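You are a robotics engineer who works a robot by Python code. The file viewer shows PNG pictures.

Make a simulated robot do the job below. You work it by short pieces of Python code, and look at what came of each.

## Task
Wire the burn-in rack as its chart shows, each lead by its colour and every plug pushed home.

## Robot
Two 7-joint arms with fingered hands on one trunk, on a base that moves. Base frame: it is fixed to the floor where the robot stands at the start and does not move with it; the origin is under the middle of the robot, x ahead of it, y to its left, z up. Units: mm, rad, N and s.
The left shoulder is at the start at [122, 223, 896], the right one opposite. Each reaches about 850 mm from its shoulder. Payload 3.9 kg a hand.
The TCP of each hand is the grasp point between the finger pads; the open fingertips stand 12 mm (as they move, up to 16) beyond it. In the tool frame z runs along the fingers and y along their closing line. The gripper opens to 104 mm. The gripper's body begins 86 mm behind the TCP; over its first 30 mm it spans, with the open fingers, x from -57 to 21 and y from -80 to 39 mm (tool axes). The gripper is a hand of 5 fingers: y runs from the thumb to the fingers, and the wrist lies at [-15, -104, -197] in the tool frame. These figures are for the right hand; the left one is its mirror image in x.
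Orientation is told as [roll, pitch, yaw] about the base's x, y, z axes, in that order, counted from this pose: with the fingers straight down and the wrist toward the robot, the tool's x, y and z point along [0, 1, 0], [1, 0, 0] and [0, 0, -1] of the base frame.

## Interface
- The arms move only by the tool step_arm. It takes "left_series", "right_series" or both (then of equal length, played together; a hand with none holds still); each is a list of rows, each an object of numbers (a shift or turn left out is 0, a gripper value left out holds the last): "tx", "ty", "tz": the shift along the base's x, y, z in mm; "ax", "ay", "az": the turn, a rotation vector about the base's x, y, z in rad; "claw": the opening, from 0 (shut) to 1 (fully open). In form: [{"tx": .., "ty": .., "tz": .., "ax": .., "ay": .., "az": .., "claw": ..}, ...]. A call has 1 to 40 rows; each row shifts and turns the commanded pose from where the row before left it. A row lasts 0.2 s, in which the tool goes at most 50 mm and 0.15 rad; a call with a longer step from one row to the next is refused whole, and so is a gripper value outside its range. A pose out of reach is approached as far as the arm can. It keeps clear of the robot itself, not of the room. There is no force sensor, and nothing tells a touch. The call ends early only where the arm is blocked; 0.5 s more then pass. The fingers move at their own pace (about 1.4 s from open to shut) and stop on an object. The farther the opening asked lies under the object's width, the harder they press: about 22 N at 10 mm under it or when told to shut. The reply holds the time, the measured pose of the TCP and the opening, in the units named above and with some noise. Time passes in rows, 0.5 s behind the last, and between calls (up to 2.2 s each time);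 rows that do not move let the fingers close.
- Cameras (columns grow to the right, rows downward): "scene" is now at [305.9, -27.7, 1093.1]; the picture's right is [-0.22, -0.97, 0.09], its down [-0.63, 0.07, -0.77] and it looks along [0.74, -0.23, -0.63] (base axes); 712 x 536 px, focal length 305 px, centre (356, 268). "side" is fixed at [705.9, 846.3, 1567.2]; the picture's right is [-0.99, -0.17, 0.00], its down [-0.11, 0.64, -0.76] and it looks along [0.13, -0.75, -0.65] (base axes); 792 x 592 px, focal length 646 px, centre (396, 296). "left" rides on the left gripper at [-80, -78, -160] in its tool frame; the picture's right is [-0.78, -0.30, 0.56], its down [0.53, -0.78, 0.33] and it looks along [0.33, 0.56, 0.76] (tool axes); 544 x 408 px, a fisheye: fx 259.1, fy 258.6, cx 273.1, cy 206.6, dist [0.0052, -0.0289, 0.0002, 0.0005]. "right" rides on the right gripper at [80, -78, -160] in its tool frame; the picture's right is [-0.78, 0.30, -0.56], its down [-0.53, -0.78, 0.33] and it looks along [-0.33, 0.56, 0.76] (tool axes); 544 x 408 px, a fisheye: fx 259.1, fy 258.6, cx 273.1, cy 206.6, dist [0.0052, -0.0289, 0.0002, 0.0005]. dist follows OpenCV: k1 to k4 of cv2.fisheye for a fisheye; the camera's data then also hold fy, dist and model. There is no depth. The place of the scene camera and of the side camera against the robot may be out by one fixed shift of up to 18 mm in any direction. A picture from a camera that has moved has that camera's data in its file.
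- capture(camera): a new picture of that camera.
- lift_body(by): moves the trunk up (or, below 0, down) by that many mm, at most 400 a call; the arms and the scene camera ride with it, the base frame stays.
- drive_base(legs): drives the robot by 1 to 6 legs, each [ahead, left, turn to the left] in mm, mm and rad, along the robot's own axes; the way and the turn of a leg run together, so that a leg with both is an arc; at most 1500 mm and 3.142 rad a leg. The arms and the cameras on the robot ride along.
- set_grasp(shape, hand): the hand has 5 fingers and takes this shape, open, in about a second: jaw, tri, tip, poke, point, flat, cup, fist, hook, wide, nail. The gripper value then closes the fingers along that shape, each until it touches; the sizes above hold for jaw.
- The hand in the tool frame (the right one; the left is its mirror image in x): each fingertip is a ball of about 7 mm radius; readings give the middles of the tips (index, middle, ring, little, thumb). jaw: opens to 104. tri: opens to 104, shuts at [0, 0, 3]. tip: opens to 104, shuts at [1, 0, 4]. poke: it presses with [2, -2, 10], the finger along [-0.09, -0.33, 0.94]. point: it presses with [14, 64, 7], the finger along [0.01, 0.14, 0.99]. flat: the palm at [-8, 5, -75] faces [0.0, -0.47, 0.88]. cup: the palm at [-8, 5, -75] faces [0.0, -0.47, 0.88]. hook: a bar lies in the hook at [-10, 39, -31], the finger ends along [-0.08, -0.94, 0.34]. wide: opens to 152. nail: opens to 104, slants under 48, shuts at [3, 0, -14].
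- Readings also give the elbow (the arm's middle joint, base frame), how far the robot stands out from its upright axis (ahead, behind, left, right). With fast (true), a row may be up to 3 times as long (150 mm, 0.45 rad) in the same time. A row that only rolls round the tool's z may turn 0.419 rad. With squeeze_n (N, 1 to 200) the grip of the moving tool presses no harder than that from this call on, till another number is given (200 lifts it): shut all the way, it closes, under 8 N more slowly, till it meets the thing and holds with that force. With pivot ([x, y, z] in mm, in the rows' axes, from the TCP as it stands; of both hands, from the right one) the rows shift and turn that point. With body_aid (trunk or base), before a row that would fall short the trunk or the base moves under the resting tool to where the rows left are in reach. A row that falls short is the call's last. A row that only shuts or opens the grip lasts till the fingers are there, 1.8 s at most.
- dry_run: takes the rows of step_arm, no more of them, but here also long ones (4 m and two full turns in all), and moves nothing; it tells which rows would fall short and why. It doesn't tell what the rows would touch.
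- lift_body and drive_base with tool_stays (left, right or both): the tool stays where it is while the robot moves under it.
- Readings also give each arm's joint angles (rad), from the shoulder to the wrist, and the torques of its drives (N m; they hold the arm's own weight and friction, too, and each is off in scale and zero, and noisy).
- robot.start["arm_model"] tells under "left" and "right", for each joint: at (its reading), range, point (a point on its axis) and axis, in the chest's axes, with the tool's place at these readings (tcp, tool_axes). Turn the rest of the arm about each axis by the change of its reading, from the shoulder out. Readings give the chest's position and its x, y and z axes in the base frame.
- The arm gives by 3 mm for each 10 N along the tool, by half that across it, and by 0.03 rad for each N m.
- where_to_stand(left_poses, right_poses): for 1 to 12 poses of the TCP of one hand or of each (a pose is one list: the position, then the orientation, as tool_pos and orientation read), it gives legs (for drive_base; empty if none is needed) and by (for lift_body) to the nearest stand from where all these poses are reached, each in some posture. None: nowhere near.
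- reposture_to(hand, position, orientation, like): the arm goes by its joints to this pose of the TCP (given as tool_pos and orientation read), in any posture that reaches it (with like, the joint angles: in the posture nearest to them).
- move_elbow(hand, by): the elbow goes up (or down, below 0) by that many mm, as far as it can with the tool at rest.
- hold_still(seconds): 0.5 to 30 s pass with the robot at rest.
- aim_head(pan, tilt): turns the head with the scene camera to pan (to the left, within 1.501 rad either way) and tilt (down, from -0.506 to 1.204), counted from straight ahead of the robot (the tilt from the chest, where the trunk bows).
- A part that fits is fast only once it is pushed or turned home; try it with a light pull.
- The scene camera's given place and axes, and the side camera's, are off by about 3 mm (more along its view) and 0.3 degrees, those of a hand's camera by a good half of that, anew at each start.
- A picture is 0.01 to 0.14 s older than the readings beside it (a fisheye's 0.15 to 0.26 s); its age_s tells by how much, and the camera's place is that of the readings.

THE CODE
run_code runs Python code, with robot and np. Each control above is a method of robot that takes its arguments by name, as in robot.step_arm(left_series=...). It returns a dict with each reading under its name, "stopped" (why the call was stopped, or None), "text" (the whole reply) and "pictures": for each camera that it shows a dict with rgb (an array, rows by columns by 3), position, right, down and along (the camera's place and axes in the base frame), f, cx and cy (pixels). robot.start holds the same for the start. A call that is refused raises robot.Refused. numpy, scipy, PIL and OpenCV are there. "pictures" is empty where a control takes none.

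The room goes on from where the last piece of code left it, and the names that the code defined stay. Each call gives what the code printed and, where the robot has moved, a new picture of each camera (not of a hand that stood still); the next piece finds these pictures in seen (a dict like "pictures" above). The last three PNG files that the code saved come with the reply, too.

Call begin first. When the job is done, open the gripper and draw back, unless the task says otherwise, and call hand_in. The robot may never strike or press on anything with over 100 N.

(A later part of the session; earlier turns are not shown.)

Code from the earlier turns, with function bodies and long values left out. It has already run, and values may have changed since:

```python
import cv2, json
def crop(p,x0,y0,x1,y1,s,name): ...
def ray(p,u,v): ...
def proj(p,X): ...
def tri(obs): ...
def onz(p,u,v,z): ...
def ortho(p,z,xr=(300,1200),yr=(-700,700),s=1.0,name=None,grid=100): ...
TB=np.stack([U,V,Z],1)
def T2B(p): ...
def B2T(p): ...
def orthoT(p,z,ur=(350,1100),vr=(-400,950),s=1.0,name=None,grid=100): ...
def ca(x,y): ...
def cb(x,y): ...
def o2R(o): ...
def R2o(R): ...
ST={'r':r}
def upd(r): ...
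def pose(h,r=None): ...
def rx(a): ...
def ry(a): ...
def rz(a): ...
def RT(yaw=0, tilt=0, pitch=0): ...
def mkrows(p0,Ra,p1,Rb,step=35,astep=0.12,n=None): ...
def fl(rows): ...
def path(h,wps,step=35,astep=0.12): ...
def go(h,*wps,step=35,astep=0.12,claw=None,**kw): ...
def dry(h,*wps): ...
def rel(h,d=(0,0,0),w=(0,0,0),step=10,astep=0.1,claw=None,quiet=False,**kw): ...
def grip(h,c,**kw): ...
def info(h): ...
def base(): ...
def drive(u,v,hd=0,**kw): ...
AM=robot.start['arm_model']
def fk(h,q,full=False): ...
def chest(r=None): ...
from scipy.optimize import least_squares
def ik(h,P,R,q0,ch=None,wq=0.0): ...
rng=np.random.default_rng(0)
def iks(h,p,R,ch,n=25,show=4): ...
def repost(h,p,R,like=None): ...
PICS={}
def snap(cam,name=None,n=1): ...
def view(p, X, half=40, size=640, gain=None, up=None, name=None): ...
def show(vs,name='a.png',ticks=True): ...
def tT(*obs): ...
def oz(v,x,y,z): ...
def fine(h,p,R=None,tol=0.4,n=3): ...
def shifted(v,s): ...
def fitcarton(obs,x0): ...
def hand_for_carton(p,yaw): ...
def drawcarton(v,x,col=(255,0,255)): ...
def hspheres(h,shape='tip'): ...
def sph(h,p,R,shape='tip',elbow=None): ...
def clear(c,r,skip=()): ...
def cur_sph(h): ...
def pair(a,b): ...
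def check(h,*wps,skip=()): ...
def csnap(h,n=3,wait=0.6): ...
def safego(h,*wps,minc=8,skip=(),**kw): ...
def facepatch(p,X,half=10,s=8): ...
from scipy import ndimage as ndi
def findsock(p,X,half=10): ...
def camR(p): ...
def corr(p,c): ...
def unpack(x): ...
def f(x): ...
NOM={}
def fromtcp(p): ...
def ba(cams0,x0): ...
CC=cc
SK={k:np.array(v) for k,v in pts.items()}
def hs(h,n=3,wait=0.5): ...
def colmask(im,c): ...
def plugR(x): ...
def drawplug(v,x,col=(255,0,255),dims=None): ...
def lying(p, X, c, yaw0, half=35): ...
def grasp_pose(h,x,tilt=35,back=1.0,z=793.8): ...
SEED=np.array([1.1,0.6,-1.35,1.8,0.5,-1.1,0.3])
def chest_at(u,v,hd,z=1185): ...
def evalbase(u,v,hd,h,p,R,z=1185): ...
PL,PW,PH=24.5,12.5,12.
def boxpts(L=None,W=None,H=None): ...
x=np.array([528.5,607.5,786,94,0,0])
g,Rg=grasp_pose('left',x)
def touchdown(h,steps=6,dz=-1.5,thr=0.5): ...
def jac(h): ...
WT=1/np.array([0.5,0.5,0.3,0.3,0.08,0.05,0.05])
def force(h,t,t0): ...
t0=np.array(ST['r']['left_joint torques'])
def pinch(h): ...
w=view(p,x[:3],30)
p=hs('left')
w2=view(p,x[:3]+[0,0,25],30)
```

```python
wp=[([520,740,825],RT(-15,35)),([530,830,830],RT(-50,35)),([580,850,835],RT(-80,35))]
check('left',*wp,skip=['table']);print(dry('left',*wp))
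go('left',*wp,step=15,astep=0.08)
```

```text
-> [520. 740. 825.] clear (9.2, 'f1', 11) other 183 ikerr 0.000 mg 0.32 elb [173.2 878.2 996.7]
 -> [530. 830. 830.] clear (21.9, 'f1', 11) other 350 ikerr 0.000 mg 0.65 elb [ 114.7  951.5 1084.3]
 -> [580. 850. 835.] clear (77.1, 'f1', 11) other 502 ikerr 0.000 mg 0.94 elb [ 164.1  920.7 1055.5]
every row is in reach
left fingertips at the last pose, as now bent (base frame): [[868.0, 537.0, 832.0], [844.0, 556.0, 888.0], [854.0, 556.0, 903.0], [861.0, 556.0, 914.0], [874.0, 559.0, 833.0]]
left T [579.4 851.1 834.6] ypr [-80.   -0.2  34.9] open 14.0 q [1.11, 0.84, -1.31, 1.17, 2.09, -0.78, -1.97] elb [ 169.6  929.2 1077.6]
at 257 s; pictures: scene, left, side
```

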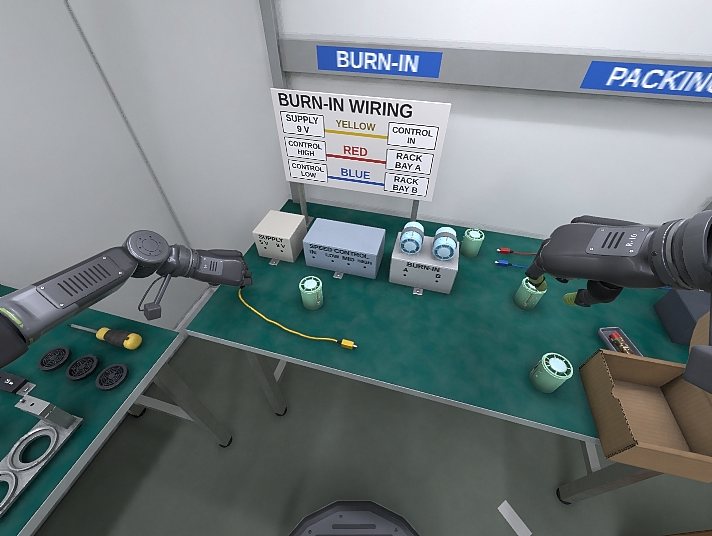

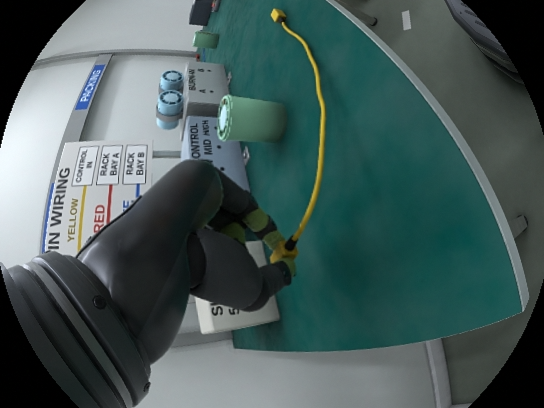

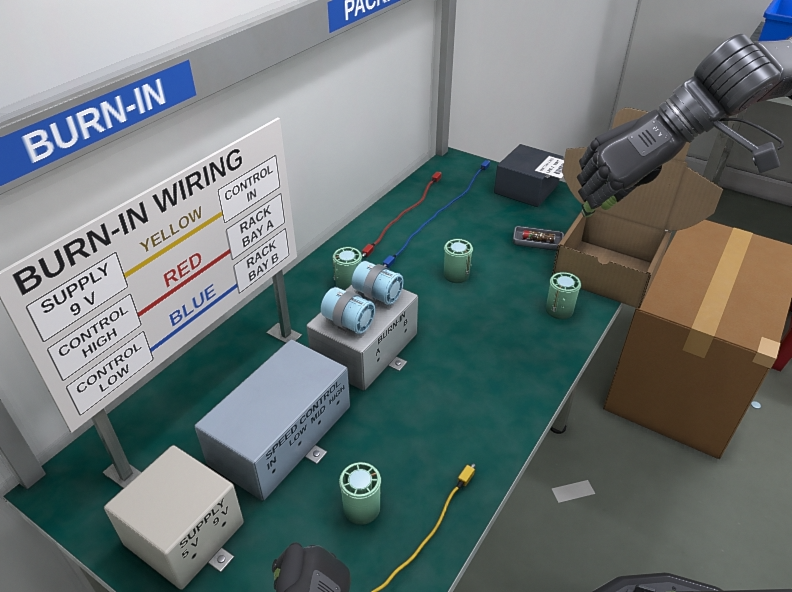

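```python
drive(185,600,0,tool_stays='left');info('left');info('right')
Ri=RT(-90.4,35)
go('left',([660,820,828],Ri),step=12)
print(ST['r']['left_fingertips'])
hm={}
for h in ['right','left']:
    m=np.zeros((408,544),np.uint8)
    poly=np.array([(245,275),(255,255),(258,235),(275,205),(305,175),(335,153),(370,158),(420,200),(470,245),(544,255),(544,408),(390,408),(390,360),(350,300),(295,316),(250,297)])
    if h=='left': poly[:,0]=546-poly[:,0]
    cv2.fillPoly(m,[poly],1);yy,xx=np.mgrid[:408,:544];m[np.hypot(xx-273,yy-206)>268]=1;m[:2]=m[-2:]=1;m[:,:2]=m[:,-2:]=1
    hm[h]=cv2.distanceTransform(1-m,cv2.DIST_L2,5)
def campose(h,p,R):
    t,Rm=NOM[h];Q=R@Rm
    return dict(position=T2B(p)+R@t,right=Q[:,0],down=Q[:,1],along=Q[:,2],f=259.1,fy=258.6,cx=273.1,cy=206.6,dist=np.array([0.0052,-0.0289,0.0002,0.0005]),model='fisheye')
def los(c,X):
    pts=c+(X-c)*np.linspace(0,0.88,25)[:,None]
    return clear(pts,np.full(25,0.),skip=['table','supply','ctrl','rack'])[0]
def findobs(h,X,want,other,n=4000,top=4,minc=14):
    # want: wished camera position (table frame)
    X=np.array(X,float);want=np.array(want,float);out=[];sg=1 if h=='right' else -1;t=NOM[h][0]
    for i in range(n):
        a=(sg*rng.uniform(10,110),-sg*rng.uniform(10,100),rng.uniform(-35,35));R=RT(*a)
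        c=want+rng.normal(0,12,3);p=c-B2T(R@t);uv=proj(campose(h,p,R),T2B(X))
        if not(0<uv[0]<543 and 0<uv[1]<407) or hm[h][int(uv[1]),int(uv[0])]<38: continue
        s=sph(h,p,R);cl=clear(*s)[0]
        if cl<minc or pair(s,other)<15 or los(c,X)<10: continue
        out.append((np.linalg.norm(c-want)+0.15*abs(a[2])+0.05*abs(abs(a[1])-50),a,p,c,uv,cl))
    out.sort(key=lambda o:o[0]);res=[];rg=np.array(AM[h]['range'])
    for o in out[:40]:
        q,e,pts=ik(h,T2B(o[2]),RT(*o[1]),SEED);mg=np.min(np.minimum(q-rg[:,0],rg[:,1]-q))
        s=sph(h,o[2],RT(*o[1]),'tip',B2T(pts[3]))
        if e<0.01 and mg>0.2 and clear(*s)[0]>minc and pair(s,other)>15:
            print(np.array(o[1]),'p',o[2],'cam',o[3],'uv',o[4],'cl',o[5],'oth %.0f mg %.2f'%(pair(s,other),mg));res.append((o[2],RT(*o[1])))
            if len(res)>=top: break
    return res
oth=sph('left',[695,815,823],Ri,'tip',B2T(ST['r']['left_elbow']))
print('low');o1=findobs('right',SK['9V'],[665,690,845],oth)
print('high');o2=findobs('right',SK['9V'],[675,715,930],oth)
```

```text
base T [187.3 601.4] hdg 0.3 chest [ 163.4  603.2 1180.6] [-297.0, 94.0] [420.0, 370.0, 607.0, 613.0]
left T [577.8 851.5 834.6] ypr [-80.   -0.2  35.1] open 12.5 q [0.9, 1.35, -1.45, 2.16, 0.79, -0.35, -0.47] elb [ 269.8 1141.7 1125. ]
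right T [ 544.   342.  1079.8] ypr [ 50.3  -0.1 -24.9] open 21.6 q [1.7, 1.45, -1.29, 2.47, 1.38, -1.21, 0.08] elb [ 264.7   57.3 1193. ]
left T [661.  819.2 828.8] ypr [-90.3  -0.2  35.1] open 12.5 q [1.14, 1.1, -1.58, 1.83, 1.54, -0.38, -1.23] elb [ 348.1 1111.9 1108.4]
[[-0.6, 10.8, 3.1], [7.9, -2.1, -59.0], [25.3, -3.7, -66.3], [36.6, -5.3, -70.6], [-0.8, -10.7, 2.7]]
low
[ 85.2 -88.9 -20.7] p [811.3 797.5 935.3] cam [677.4 678.3 858. ] uv [201.   42.7] cl 14.6 oth 24 mg 0.37
[ 91.1 -74.2 -22.4] p [809.2 811.8 910. ] cam [676.5 675.7 865.2] uv [180.5  91.4] cl 15.7 oth 22 mg 0.39
high
[103.3 -68.1 -10.9] p [805.9 857.1 951.6] cam [673.  715.6 930.8] uv [ 72.8 109.9] cl 52.0 oth 44 mg 0.26
[103.9 -62.3  -7.9] p [810.2 853.  929. ] cam [671.1 715.8 926.8] uv [ 94.8 123.3] cl 51.2 oth 42 mg 0.21
[ 91.9 -55.5  -8.6] p [835.  824.1 917.7] cam [672.4 717.3 934.8] uv [102.4 104.2] cl 42.0 oth 44 mg 0.22
[ 72.8 -48.4 -12.6] p [860.9 775.7 903.9] cam [677.9 715.7 936.6] uv [96.2 71. ] cl 28.3 oth 44 mg 0.26
at 267 s; pictures: scene, right, left, side
```

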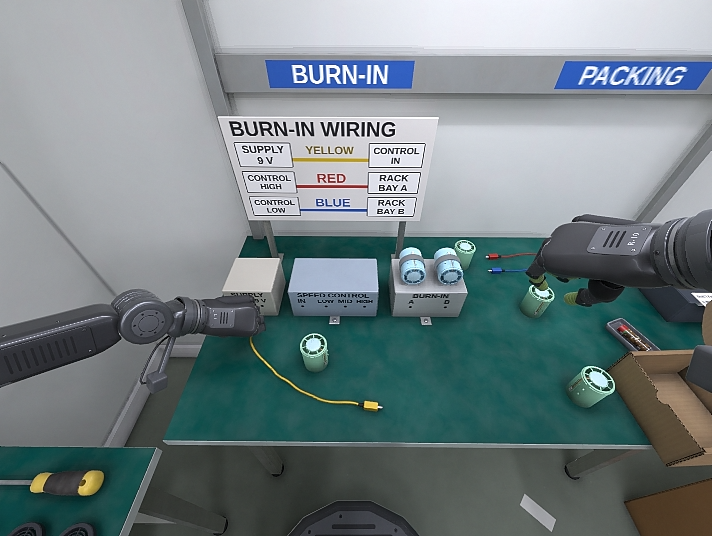

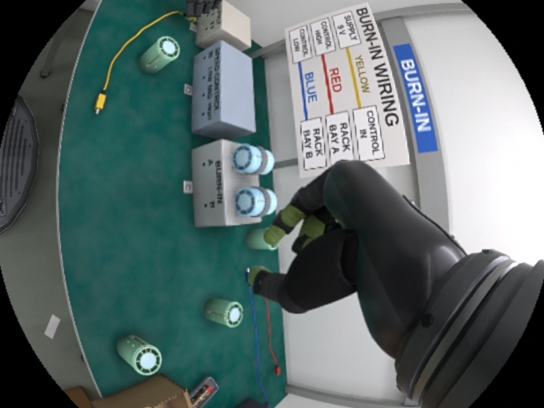

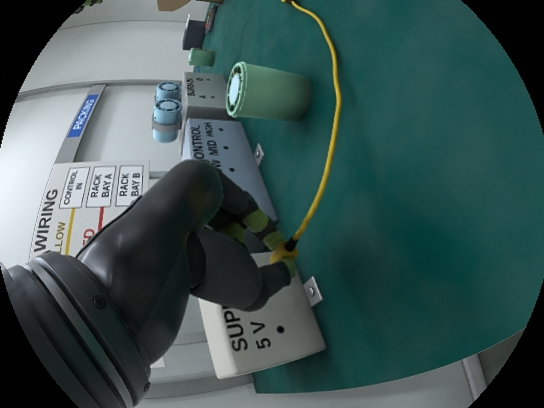

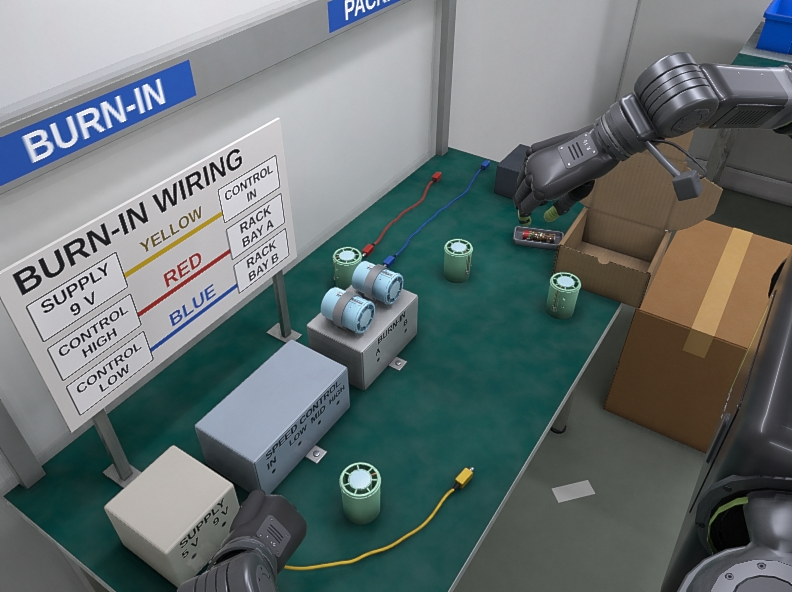

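```python
OH=([825,815,925],RT(92,-58,-10));OL=([806,806,922],RT(90,-74,-20))
wp=[([700,560,1020],RT(70,-45)),([810,740,970],RT(88,-56,-8)),OH,OL]
check('right',*wp);print(dry('right',*wp))
```

```text
-> [ 700.  560. 1020.] clear (102.0, 'rackfans', 8) other 210 ikerr 0.000 mg 0.05 elb [ 481.9  209.3 1160.7]
 -> [810. 740. 970.] clear (79.9, 'chart', 8) other 111 ikerr 0.000 mg 0.53 elb [ 526.1  348.6 1131.8]
 -> [825. 815. 925.] clear (48.7, 'supply', 8) other 57 ikerr 0.000 mg 0.30 elb [ 521.1  436.7 1120.4]
 -> [806. 806. 922.] clear (12.0, 'f1', 4) other 49 ikerr 0.000 mg 0.38 elb [ 495.   396.1 1030.5]
every row is in reach
right fingertips at the last pose, as now bent (base frame): [[1065.0, 433.0, 922.0], [1016.0, 413.0, 942.0], [1012.0, 409.0, 959.0], [1008.0, 407.0, 972.0], [1061.0, 398.0, 919.0]]
at 267 s; pictures: scene, side
```

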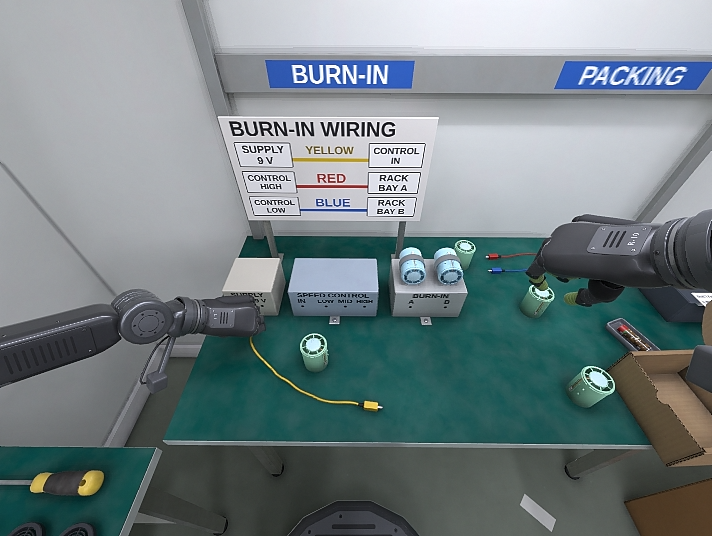

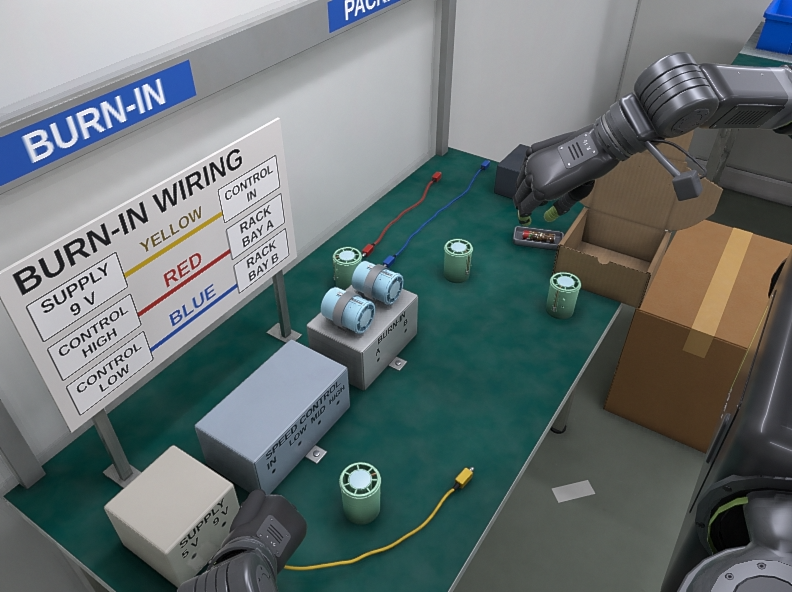

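```python
go('right',*wp[:3],step=25)
go('left',([680,815.5,823],Ri),step=6)
pH=hs('right');vH=view(pH,SK['9V']-[15,0,0],35);show([vH],'a.png');print(B2T(pH['position']))
```

```text
right T [825.6 814.7 924.3] ypr [100.6  -5.2 -58.4] open 21.6 q [1.42, -0.09, -1.81, 0.91, 0.74, -0.12, -0.3] elb [ 523.7  428.9 1116.1]
left T [680.3 815.6 823. ] ypr [-90.3   0.1  35.1] open 12.4 q [1.14, 1.05, -1.57, 1.77, 1.55, -0.4, -1.25] elb [ 361.8 1103.7 1103.3]
[663.9 703.8 929.9]
at 275 s; pictures: scene, right, left, side, a.png
```

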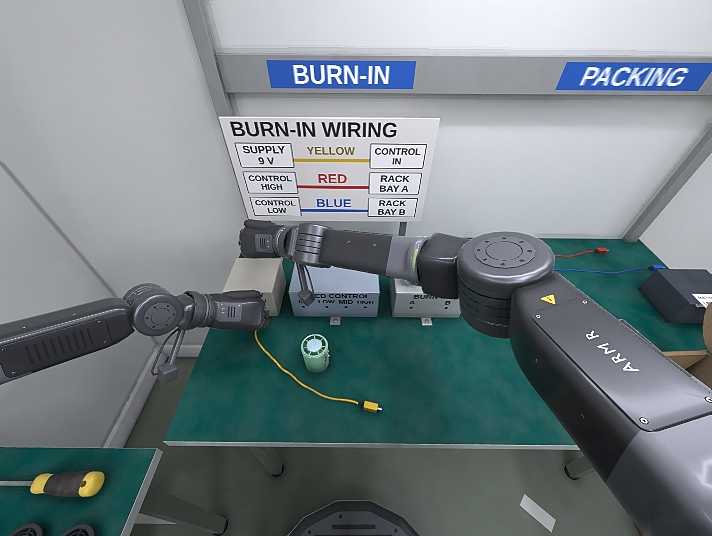

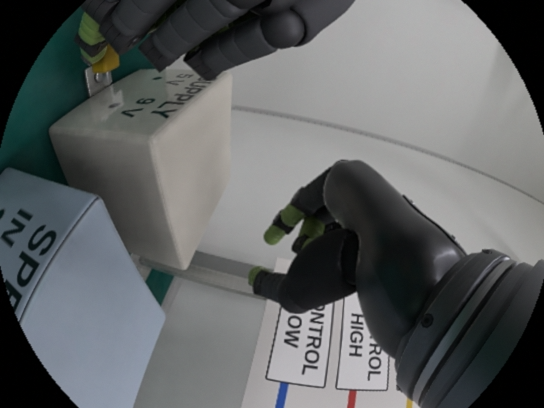

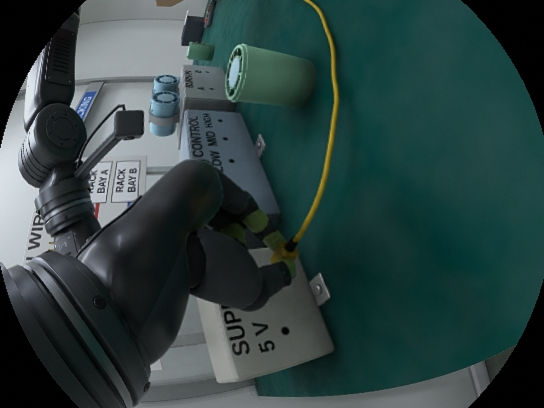

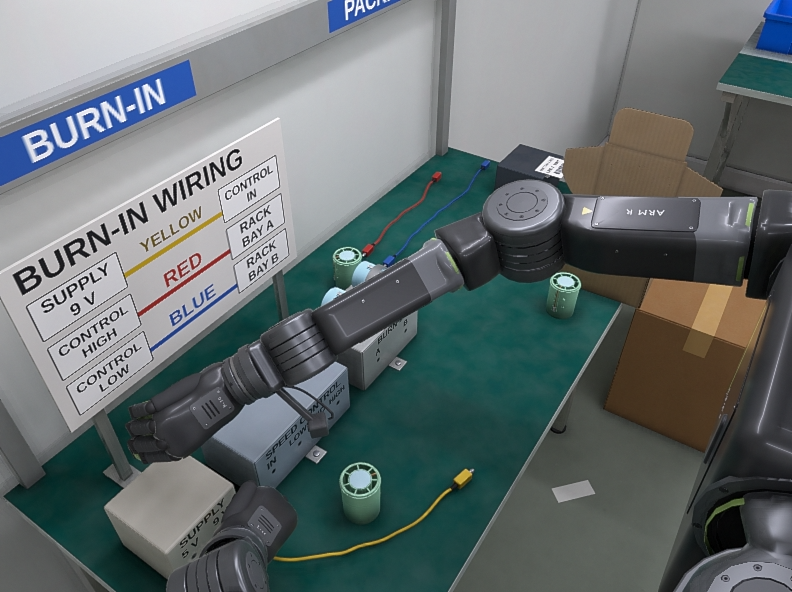

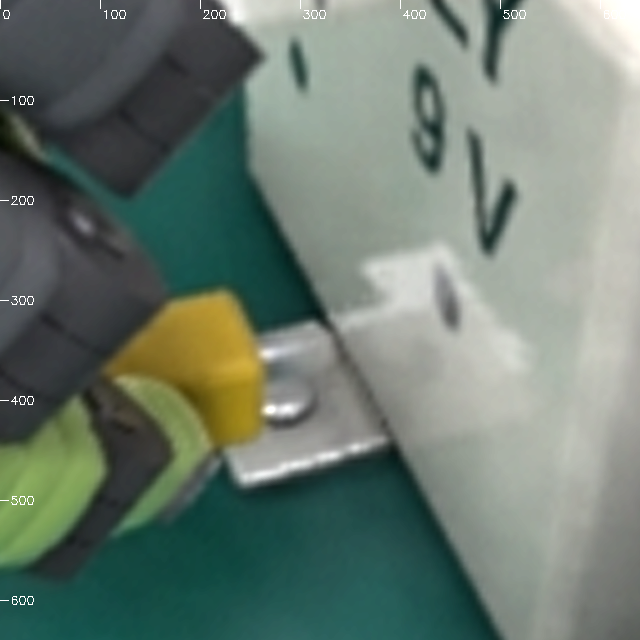

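```python
go('right',OL,step=10,astep=0.06)
pL=hs('right');vL=view(pL,SK['9V']-[15,0,0],35);pO=hs('left');vO=view(pO,SK['9V']-[35,0,0],35);show([vL,vO],'a.png');print(B2T(pL['position']))
```

```text
right T [806.1 804.4 921.7] ypr [109.2  -5.7 -75.1] open 21.6 q [1.1, 0.03, -1.41, 1.05, 0.27, -0.02, -0.53] elb [ 489.6  391.6 1028.1]
[663.5 678.8 874.1]
at 278 s; pictures: scene, right, side, a.png
```

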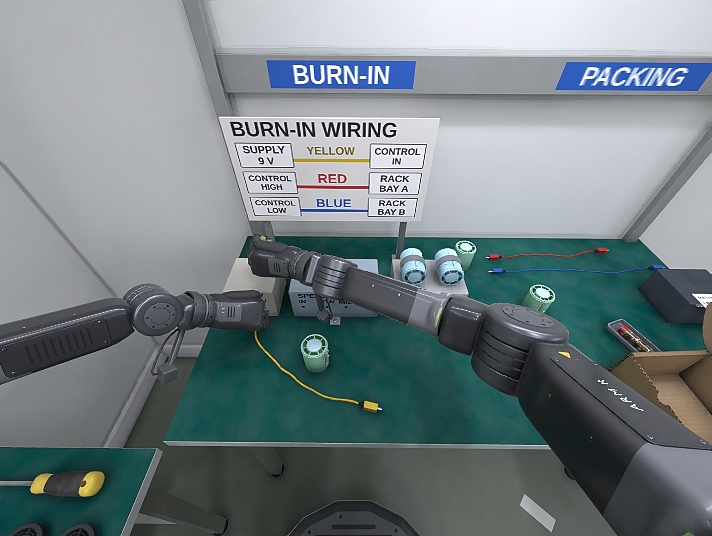

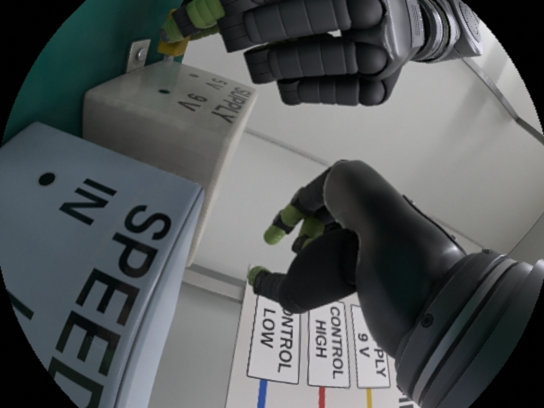

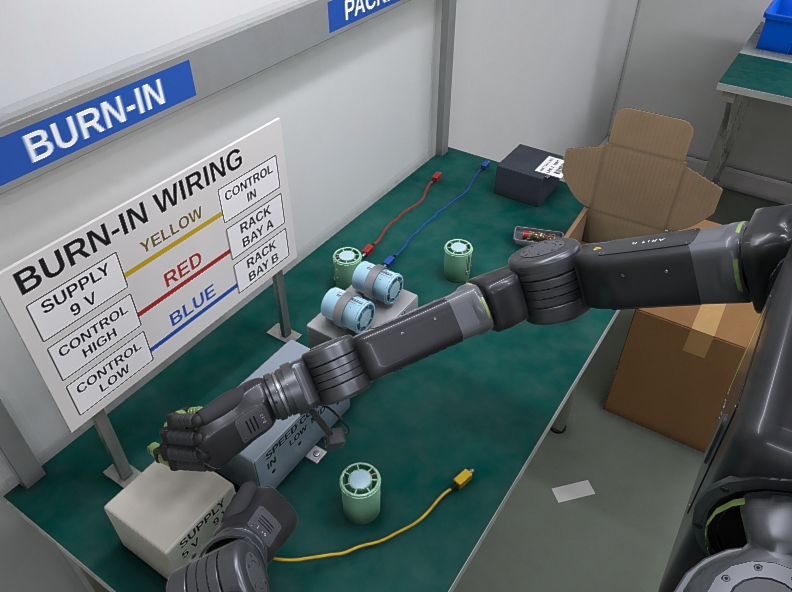

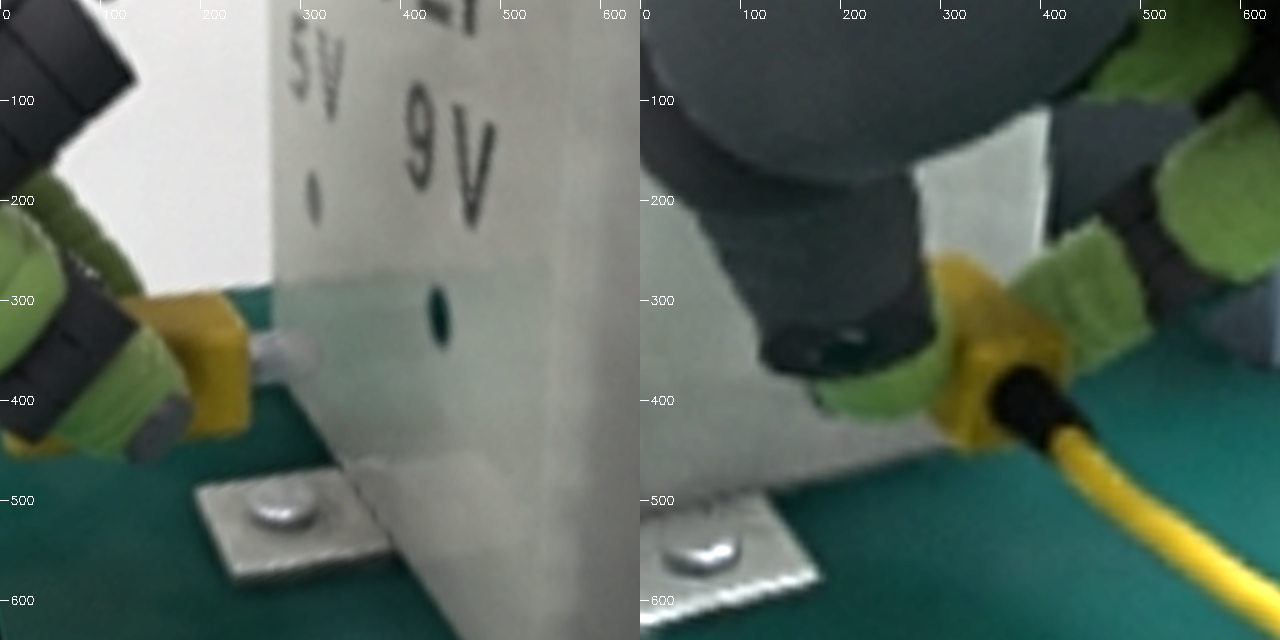

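```python
def align(p,target=None,verbose=True,skip=()):
    uv=[(k,findsock(p,SK[k],half=8)) for k in SK if k not in skip];uv=[(k,u[0],u[1]) for k,u in uv if u and np.linalg.norm(u[1]-SK[k])<4.5]
    if not uv:
        print('no sockets');return p
    def g(x):
        w=corr(p,x);return np.r_[np.concatenate([(proj(w,T2B(SK[k]))-u)/(0.08 if k==target else 0.25) for k,u,_ in uv]),x[:3]/0.7,x[3:]/2]
    s=least_squares(g,np.zeros(6),loss='soft_l1');w=corr(p,s.x)
    if verbose: print('align',[(k,(X-SK[k])[1:].round(1).tolist()) for k,u,X in uv],'shift',B2T(w['position']-p['position']),'res',np.abs(s.fun[:-6]).max().round(1))
    return w
def colscore(im,c):
    f=im.astype(float)+4;r,g,b=f[...,0],f[...,1],f[...,2];s=r+g+b
    if c=='y': return np.minimum((r-g*0.98)/s*6,((r+g)/2-b*1.7)/s*3)
    if c=='r': return (r-1.6*np.maximum(g,b))/s*3
    if c=='b': return np.minimum((b-1.9*r)/s*3,(b-1.35*g)/s*4)
def isocc(col):
    r,g,b=col;mx=max(col);sat=(mx-min(col))/max(mx,1)
    if g>r*0.98 and g>b*1.35 and r>0.55*g: return True     # green pad
    if sat<0.33 and mx<OCC_DARK: return True               # dark finger or boot
    return False
OCC_DARK=62
def edges(v,c,x,step=6,reach=1.6,excl=()):
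    im=v['rgb'].astype(np.float32);m=(colscore(cv2.GaussianBlur(im,(0,0),2),c)>0)
    mmpx=v['dist_mm']/v['f'];hull=cv2.convexHull(proj(v,T2B(boxpts(PL+6,PW+6,PH+6)@plugR(x).T+x[:3])).astype(np.int32))
    roi=np.zeros(m.shape,np.uint8);cv2.fillPoly(roi,[hull],1);m=(m&(roi>0)).astype(np.uint8)
    lab,n=ndi.label(m)
    if n==0: return np.zeros((0,2))
    i=1+np.argmax([(lab==j).sum() for j in range(1,n+1)]);m=ndi.binary_fill_holes(lab==i).astype(np.float32)
    cn=max(cv2.findContours(m.astype(np.uint8),cv2.RETR_EXTERNAL,cv2.CHAIN_APPROX_NONE)[0],key=len)[::step,0].astype(float)
    ms=cv2.GaussianBlur(m,(0,0),8);gy,gx=np.gradient(ms);out=[];Ls=reach/mmpx;t=np.linspace(-Ls,Ls,41)
    for q in cn:
        if any(a<=q[0]<=b and cc_<=q[1]<=d for a,cc_,b,d in excl): continue
        nrm=-np.array([gx[int(q[1]),int(q[0])],gy[int(q[1]),int(q[0])]]);nrm/=np.linalg.norm(nrm)+1e-9
        P=q+t[:,None]*nrm;pr=np.stack([ndi.map_coordinates(im[...,k],[P[:,1],P[:,0]],order=1,mode='nearest') for k in range(3)],1)
        a=pr[:8].mean(0);b=pr[-6:].mean(0)
        if isocc(b) or colscore(b,c)>0 or colscore(a,c)<0.03: continue
        s=(pr-a)@(b-a)/((b-a)@(b-a));k=np.where((s[:-1]<0.5)&(s[1:]>=0.5))[0]
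        if len(k)==0: continue
        k=k[np.argmin(abs(k-20))];tt=t[k]+(t[1]-t[0])*(0.5-s[k])/(s[k+1]-s[k]);out.append(q+tt*nrm)
    return np.array(out).reshape(-1,2)
RR=1.2
def silres(v,E,x,dims=None):
    L,W,H,rr=dims if dims is not None else (PL,PW,PH,RR)
    uv=proj(v,T2B(boxpts(L-2*rr,W-2*rr,H-2*rr)@plugR(x).T+x[:3]))
    from scipy.spatial import ConvexHull
    hp=uv[ConvexHull(uv).vertices];a=hp;b=np.roll(hp,-1,0);d=b-a
    t=np.clip(((E[:,None]-a)*d).sum(2)/(d*d).sum(1),0,1);dist=np.linalg.norm(E[:,None]-(a+t[...,None]*d),axis=2).min(1)
    cr=d[:,0]*(E[:,None,1]-a[:,1])-d[:,1]*(E[:,None,0]-a[:,0]);ins=(cr>0).all(1)
    return np.where(ins,-dist,dist)*v['dist_mm']/v['f']-rr
def mark(v,E,x):
    w=dict(v);im=v['rgb'].astype(float);w['rgb']=np.ascontiguousarray(np.clip(im*min(2.2,235/np.percentile(im,99)),0,255).astype(np.uint8));drawplug(w,x)
    for q in E: cv2.circle(w['rgb'],(int(q[0]),int(q[1])),2,(0,255,255),-1)
    return w
x0=np.array([496.5,-79.5,786,178,0,0])
vs=[view(corr(PICS[k],CC['right']),x0[:3],25,gain=1.0) for k in ['y1','y2','y0','y3']];Es=[edges(v,'y',x0) for v in vs]
def f(y):
    out=[]
    for i,(v,E) in enumerate(zip(vs,Es)):
        x=np.r_[y[:3]+y[8+3*i:11+3*i],y[3],0,0];out.append(silres(v,E,x,y[4:8])/0.15)
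    return np.r_[np.concatenate(out),y[8:]/0.8]
s=least_squares(f,np.r_[x0[:4],24.5,12.5,12,1.2,np.zeros(12)],loss='cauchy');print(s.x[:8].round(2).tolist(),s.x[8:],np.median(abs(s.fun))*.15)
PL,PW,PH,RR=s.x[4:8]
show([mark(vs[i],Es[i],np.r_[s.x[:3]+s.x[8+3*i:11+3*i],s.x[3],0,0]) for i in (0,1)],'a.png')
```

```text
[493.66, -78.95, 788.16, 177.69, 23.03, 11.96, 12.0, -0.3] [ 1.6 -0.9  0.5 -0.4  0.2 -0.1 -0.6  0.9 13.   0.9 -0.2 -0.3] 0.08285928337508272
at 278 s; pictures: a.png
```

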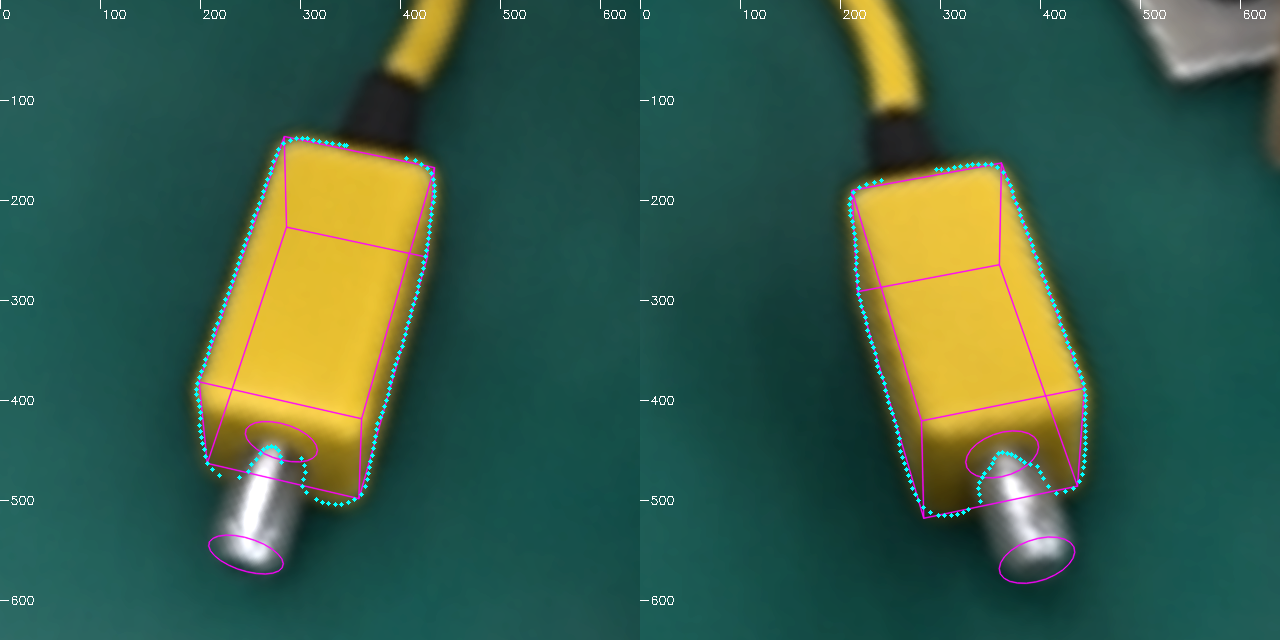

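```python
def droppin(v,E,x,marg=1.2):
    # drop edge points where the pin or boot stands in front of the body
    Rm=plugR(x);cam=B2T(v['position']);loc=Rm.T@(cam-x[:3]);t=np.linspace(0,2*np.pi,16)
    if len(E)==0: return E
    for xs,r in [((PL/2,PL/2+10),2.75+marg),((-PL/2,-PL/2-12),3.6+marg)]:
        if (xs[0]>0 and loc[0]<PL/2-25) or (xs[0]<0 and loc[0]>-PL/2+25): continue
        q=np.concatenate([np.stack([np.full_like(t,a),r*np.cos(t),r*np.sin(t)],1) for a in xs]);hull=cv2.convexHull(proj(v,T2B(q@Rm.T+x[:3])).astype(np.float32))
        E=E[[cv2.pointPolygonTest(hull,(float(a),float(b)),False)<0 for a,b in E]]
    return E
x0=np.array([495.5,-79.5,786,178,0,0]);PL,PW,PH,RR=24,12.5,12.5,1.0
Es=[droppin(v,E,x0) for v,E in zip(vs,Es)]
def rob(r): return np.sign(r)*np.sqrt(2*np.log1p(r*r/2))
def f(y):
    out=[]
    for i,(v,E) in enumerate(zip(vs,Es)):
        x=np.r_[y[:3]+y[8+3*i:11+3*i],y[3],0,0];out.append(rob(silres(v,E,x,y[4:8])/0.15)*0.4)
    return np.r_[np.concatenate(out),y[8:]/0.8,(y[7]-1)/0.3,(y[2]-786)/1]
s=least_squares(f,np.r_[x0[:4],24.,12.5,12.5,1.0,np.zeros(12)]);print(s.x[:8].round(2).tolist(),s.x[8:],np.median(abs(s.fun))*.15/.4)
PL,PW,PH,RR=s.x[4:8]
show([mark(vs[i],Es[i],np.r_[s.x[:3]+s.x[8+3*i:11+3*i],s.x[3],0,0]) for i in (0,1)],'a.png')
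show([mark(vs[i],Es[i],np.r_[s.x[:3]+s.x[8+3*i:11+3*i],s.x[3],0,0]) for i in (2,3)],'b.png')
```

```text
[496.79, -79.1, 785.48, 177.91, 24.84, 12.72, 13.11, 1.28] [ 0.3 -0.2  0.  -1.  -0.6 -0.8  1.3 -0.2  0.8 -0.7  0.9 -0.3] 0.09225313187054333
at 278 s; pictures: a.png, b.png
```

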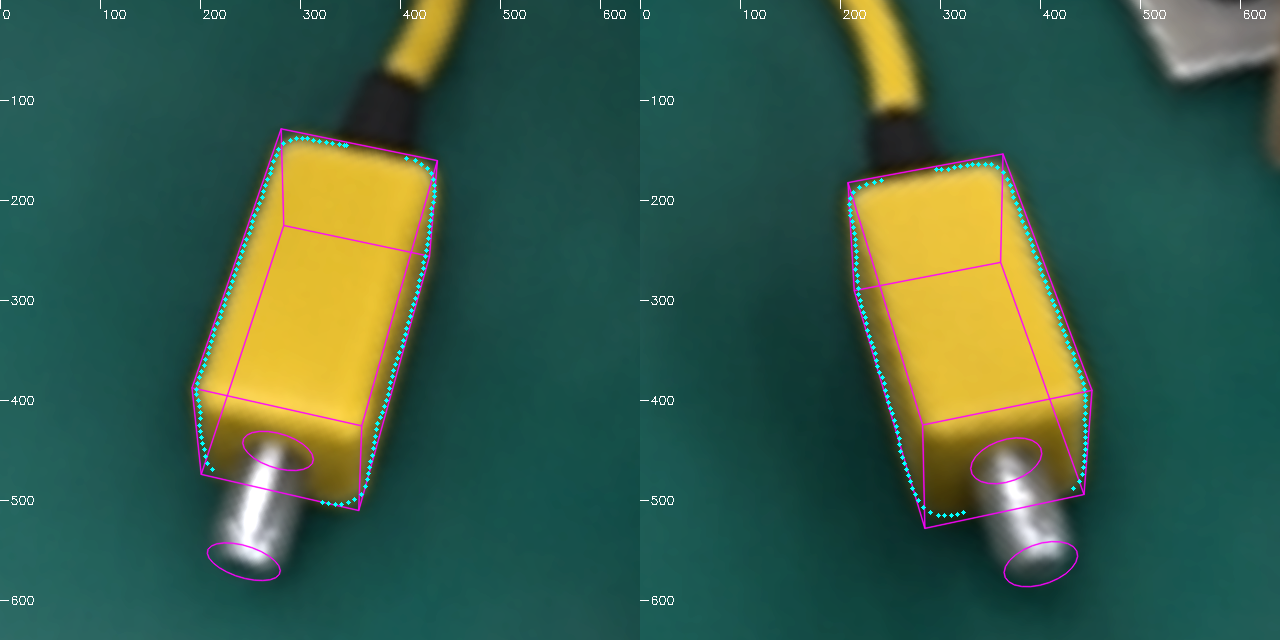

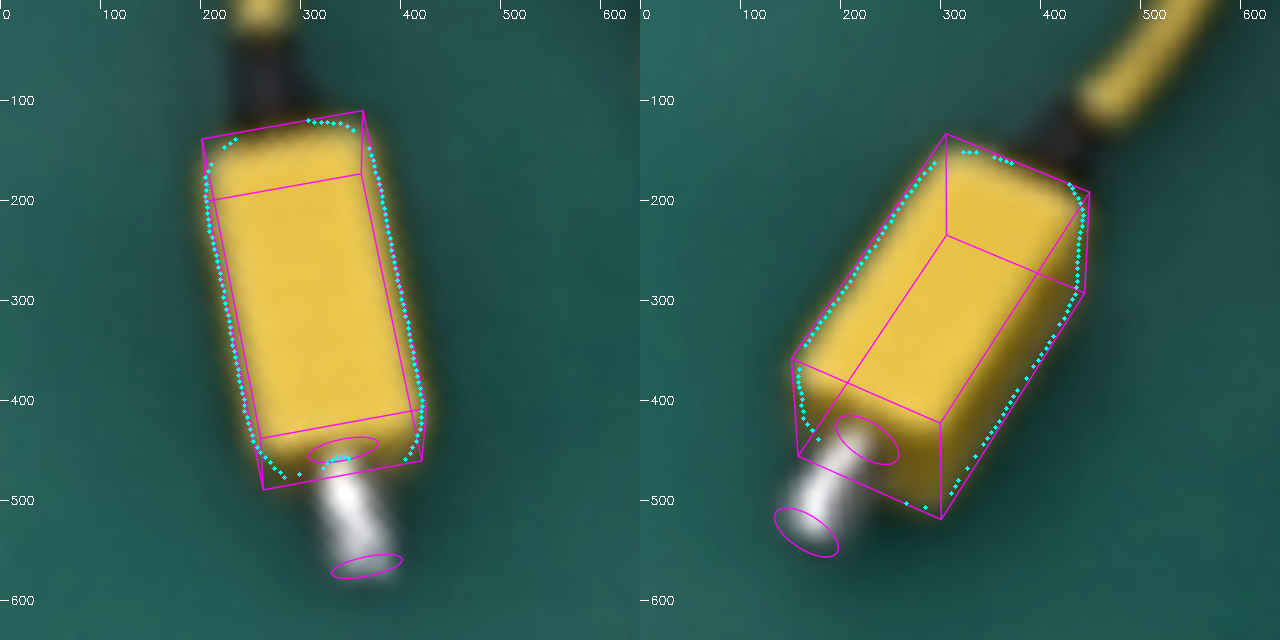

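```python
PL,PW,PH,RR=24.9,12.9,12.9,1.3
def fitplug(ps,c,x0,target,half=26,iters=2,excl=None,names=('a.png','b.png'),prior=(3,3,3,8,8,8),ctr=None):
    x=np.array(x0,float);X0=x.copy();ctr=x[:3]+plugR(x)[:,0]*6 if ctr is None else ctr
    vs=[view(p,ctr,half,gain=1.0) for p in ps]
    for it in range(iters):
        Es=[droppin(v,edges(v,c,x,excl=(excl or {}).get(i,())),x) for i,v in enumerate(vs)]
        def f(y): return np.r_[np.concatenate([rob(silres(v,E,y)/0.2)*0.5 for v,E in zip(vs,Es) if len(E)]),(y-X0)/np.array(prior)]
        s=least_squares(f,x);x=s.x
    cov=np.linalg.inv(s.jac.T@s.jac);tipf=lambda y:y[:3]+plugR(y)[:,0]*(PL/2+9.5)
    Jt=np.array([(tipf(x+e*1e-3)-tipf(x))/1e-3 for e in np.eye(6)]).T
    tip=tipf(x);print('plug',x,'n',[len(E) for E in Es],'med res %.2f'%np.median(np.abs(np.concatenate([silres(v,E,x) for v,E in zip(vs,Es) if len(E)]))))
    if target: print('tip - socket',(tip-SK[target]).round(2).tolist(),'sd',np.sqrt(np.diag(Jt@cov@Jt.T)).round(2).tolist(),'ang sd',np.sqrt(np.diag(cov))[3:])
    ws=[mark(v,E,x) for v,E in zip(vs,Es)]
    if target:
        t=np.linspace(0,2*np.pi,25)
        for w in ws:
            uv=proj(w,T2B(SK[target]+np.stack([0*t,3.1*np.cos(t),3.1*np.sin(t)],1)));cv2.polylines(w['rgb'],[(uv*8).astype(np.int32)],True,(255,60,0),1,cv2.LINE_AA,3)
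    show(ws[:2],names[0])
    if len(ws)>2: show(ws[2:4],names[1])
    return x
aL,aH,aO=align(pL,'9V'),align(pH,'9V'),align(pO,'9V')
x=fitplug([aL,aH,aO],'y',[684,815.5,816,0,-3,0],'9V',half=32,ctr=SK['9V']-[24,0,2])
```

```text
align [('9V', [2.7, -2.3]), ('IN', [1.1, -2.3])] shift [ 1.  -0.4  1.2] res 0.2
align [('5V', [-0.3, -1.3]), ('9V', [-0.9, -1.9])] shift [0.7 2.3 0.4] res 2.3
align [('5V', [-0.9, -0.4]), ('LOW', [-1.1, -0.4]), ('MID', [-1.1, -0.6]), ('HIGH', [-1.2, -0.4]), ('A', [-0.8, -0.0])] shift [0.1 0.8 0.3] res 0.6
plug [684.6 817.4 816.4   0.3   2.8  -4.5] n [41, 36, 19] med res 0.10
tip - socket [-13.44, 1.97, -3.65] sd [0.11, 0.44, 0.26] ang sd [1.4 0.9 1.6]
at 278 s; pictures: a.png, b.png
```

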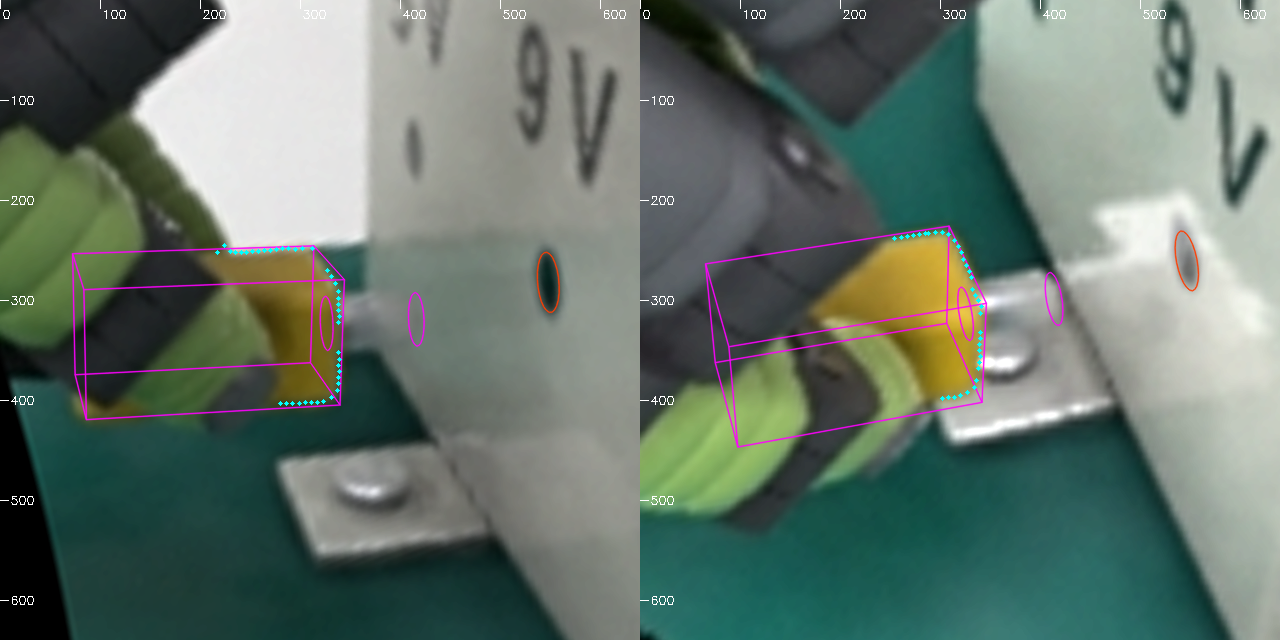

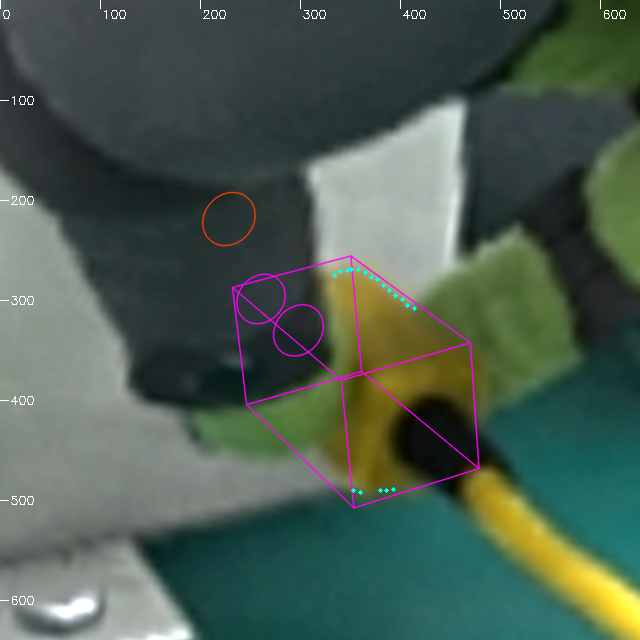

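```python
def edges2(v,c,x,step=6,reach=1.6,excl=()):
    im=v['rgb'].astype(np.float32);m=(colscore(cv2.GaussianBlur(im,(0,0),2),c)>0)
    mmpx=v['dist_mm']/v['f'];hull=cv2.convexHull(proj(v,T2B(boxpts(PL+6,PW+6,PH+6)@plugR(x).T+x[:3])).astype(np.int32))
    roi=np.zeros(m.shape,np.uint8);cv2.fillPoly(roi,[hull],1);m=(m&(roi>0)).astype(np.uint8)
    lab,n=ndi.label(m);A=[];B=[]
    for i in range(1,n+1):
        if (lab==i).sum()*mmpx**2<5: continue
        m=ndi.binary_fill_holes(lab==i).astype(np.float32)
        cn=max(cv2.findContours(m.astype(np.uint8),cv2.RETR_EXTERNAL,cv2.CHAIN_APPROX_NONE)[0],key=len)[::step,0].astype(float)
        ms=cv2.GaussianBlur(m,(0,0),8);gy,gx=np.gradient(ms);Ls=reach/mmpx;t=np.linspace(-Ls,Ls,41)
        for q in cn:
            if any(a<=q[0]<=b and c_<=q[1]<=d for a,c_,b,d in excl): continue
            nrm=-np.array([gx[int(q[1]),int(q[0])],gy[int(q[1]),int(q[0])]]);nrm/=np.linalg.norm(nrm)+1e-9
            P=q+t[:,None]*nrm;pr=np.stack([ndi.map_coordinates(im[...,k],[P[:,1],P[:,0]],order=1,mode='nearest') for k in range(3)],1)
            a=pr[:8].mean(0);b=pr[-6:].mean(0)
            if colscore(b,c)>0 or colscore(a,c)<0.03: continue
            s=(pr-a)@(b-a)/((b-a)@(b-a));k=np.where((s[:-1]<0.5)&(s[1:]>=0.5))[0]
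            if len(k)==0: continue
            k=k[np.argmin(abs(k-20))];tt=t[k]+(t[1]-t[0])*(0.5-s[k])/(s[k+1]-s[k]);(B if isocc(b) else A).append(q+tt*nrm)
    return np.array(A).reshape(-1,2),np.array(B).reshape(-1,2)
def fitplug(ps,c,x0,target,half=30,iters=2,excl=None,names=('a.png','b.png'),prior=(3,3,3,8,8,8),ctr=None,pts=()):
    x=np.array(x0,float);X0=x.copy();ctr=x[:3]+plugR(x)[:,0]*8 if ctr is None else ctr
    vs=[view(p,ctr,half,gain=1.0) for p in ps]
    for it in range(iters):
        EE=[edges2(v,c,x,excl=(excl or {}).get(i,())) for i,v in enumerate(vs)]
        Es=[droppin(v,e[0],x) for v,e in zip(vs,EE)];Os=[droppin(v,e[1],x) for v,e in zip(vs,EE)]
        def f(y):
            o=[rob(silres(v,E,y)/0.25)*0.5 for v,E in zip(vs,Es) if len(E)]+[rob(np.maximum(silres(v,E,y),0)/0.25)*0.5 for v,E in zip(vs,Os) if len(E)]
            o+=[(proj(vs[i],T2B(y[:3]+plugR(y)@np.array(q)))-np.array(uv))/3 for i,q,uv in pts]
            return np.r_[np.concatenate(o),(y-X0)/np.array(prior)]
        s=least_squares(f,x);x=s.x
    cov=np.linalg.inv(s.jac.T@s.jac)
    Jt=np.array([(tipf(x+e*1e-3)-tipf(x))/1e-3 for e in np.eye(6)]).T
    print('plug',x,'n',[len(E) for E in Es],'med res %.2f'%np.median(np.abs(np.concatenate([silres(v,E,x) for v,E in zip(vs,Es) if len(E)]))))
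    if target: print('tip - socket',(tipf(x)-SK[target]).round(2).tolist(),'sd',np.sqrt(np.diag(Jt@cov@Jt.T)).round(2).tolist(),'ang sd',np.sqrt(np.diag(cov))[3:])
    ws=[mark(v,E,x) for v,E in zip(vs,Es)];t=np.linspace(0,2*np.pi,25)
    for w,O in zip(ws,Os):
        for q in O: cv2.circle(w['rgb'],(int(q[0]),int(q[1])),1,(255,255,255),-1)
        for xx,r in [(-PL/2,3.7),(-PL/2-11,2.8)]:
            uv=proj(w,T2B(x[:3]+np.stack([0*t+xx,r*np.cos(t),r*np.sin(t)],1)@plugR(x).T));cv2.polylines(w['rgb'],[(uv*8).astype(np.int32)],True,(255,0,255),1,cv2.LINE_AA,3)
        if target:
            uv=proj(w,T2B(SK[target]+np.stack([0*t,3.1*np.cos(t),3.1*np.sin(t)],1)));cv2.polylines(w['rgb'],[(uv*8).astype(np.int32)],True,(255,60,0),1,cv2.LINE_AA,3)
    show(ws[:2],names[0])
    if len(ws)>2: show(ws[2:4],names[1])
    return x
def tipf(y): return y[:3]+plugR(y)[:,0]*(PL/2+9.5)
x=fitplug([aL,aO,aH],'y',x,'9V')
```

```text
plug [684.5 817.  816.4   3.8   3.1  -2.4] n [49, 22, 41] med res 0.17
tip - socket [-13.64, 2.98, -3.79] sd [0.1, 0.36, 0.25] ang sd [0.9 0.7 1.6]
at 278 s; pictures: a.png, b.png
```

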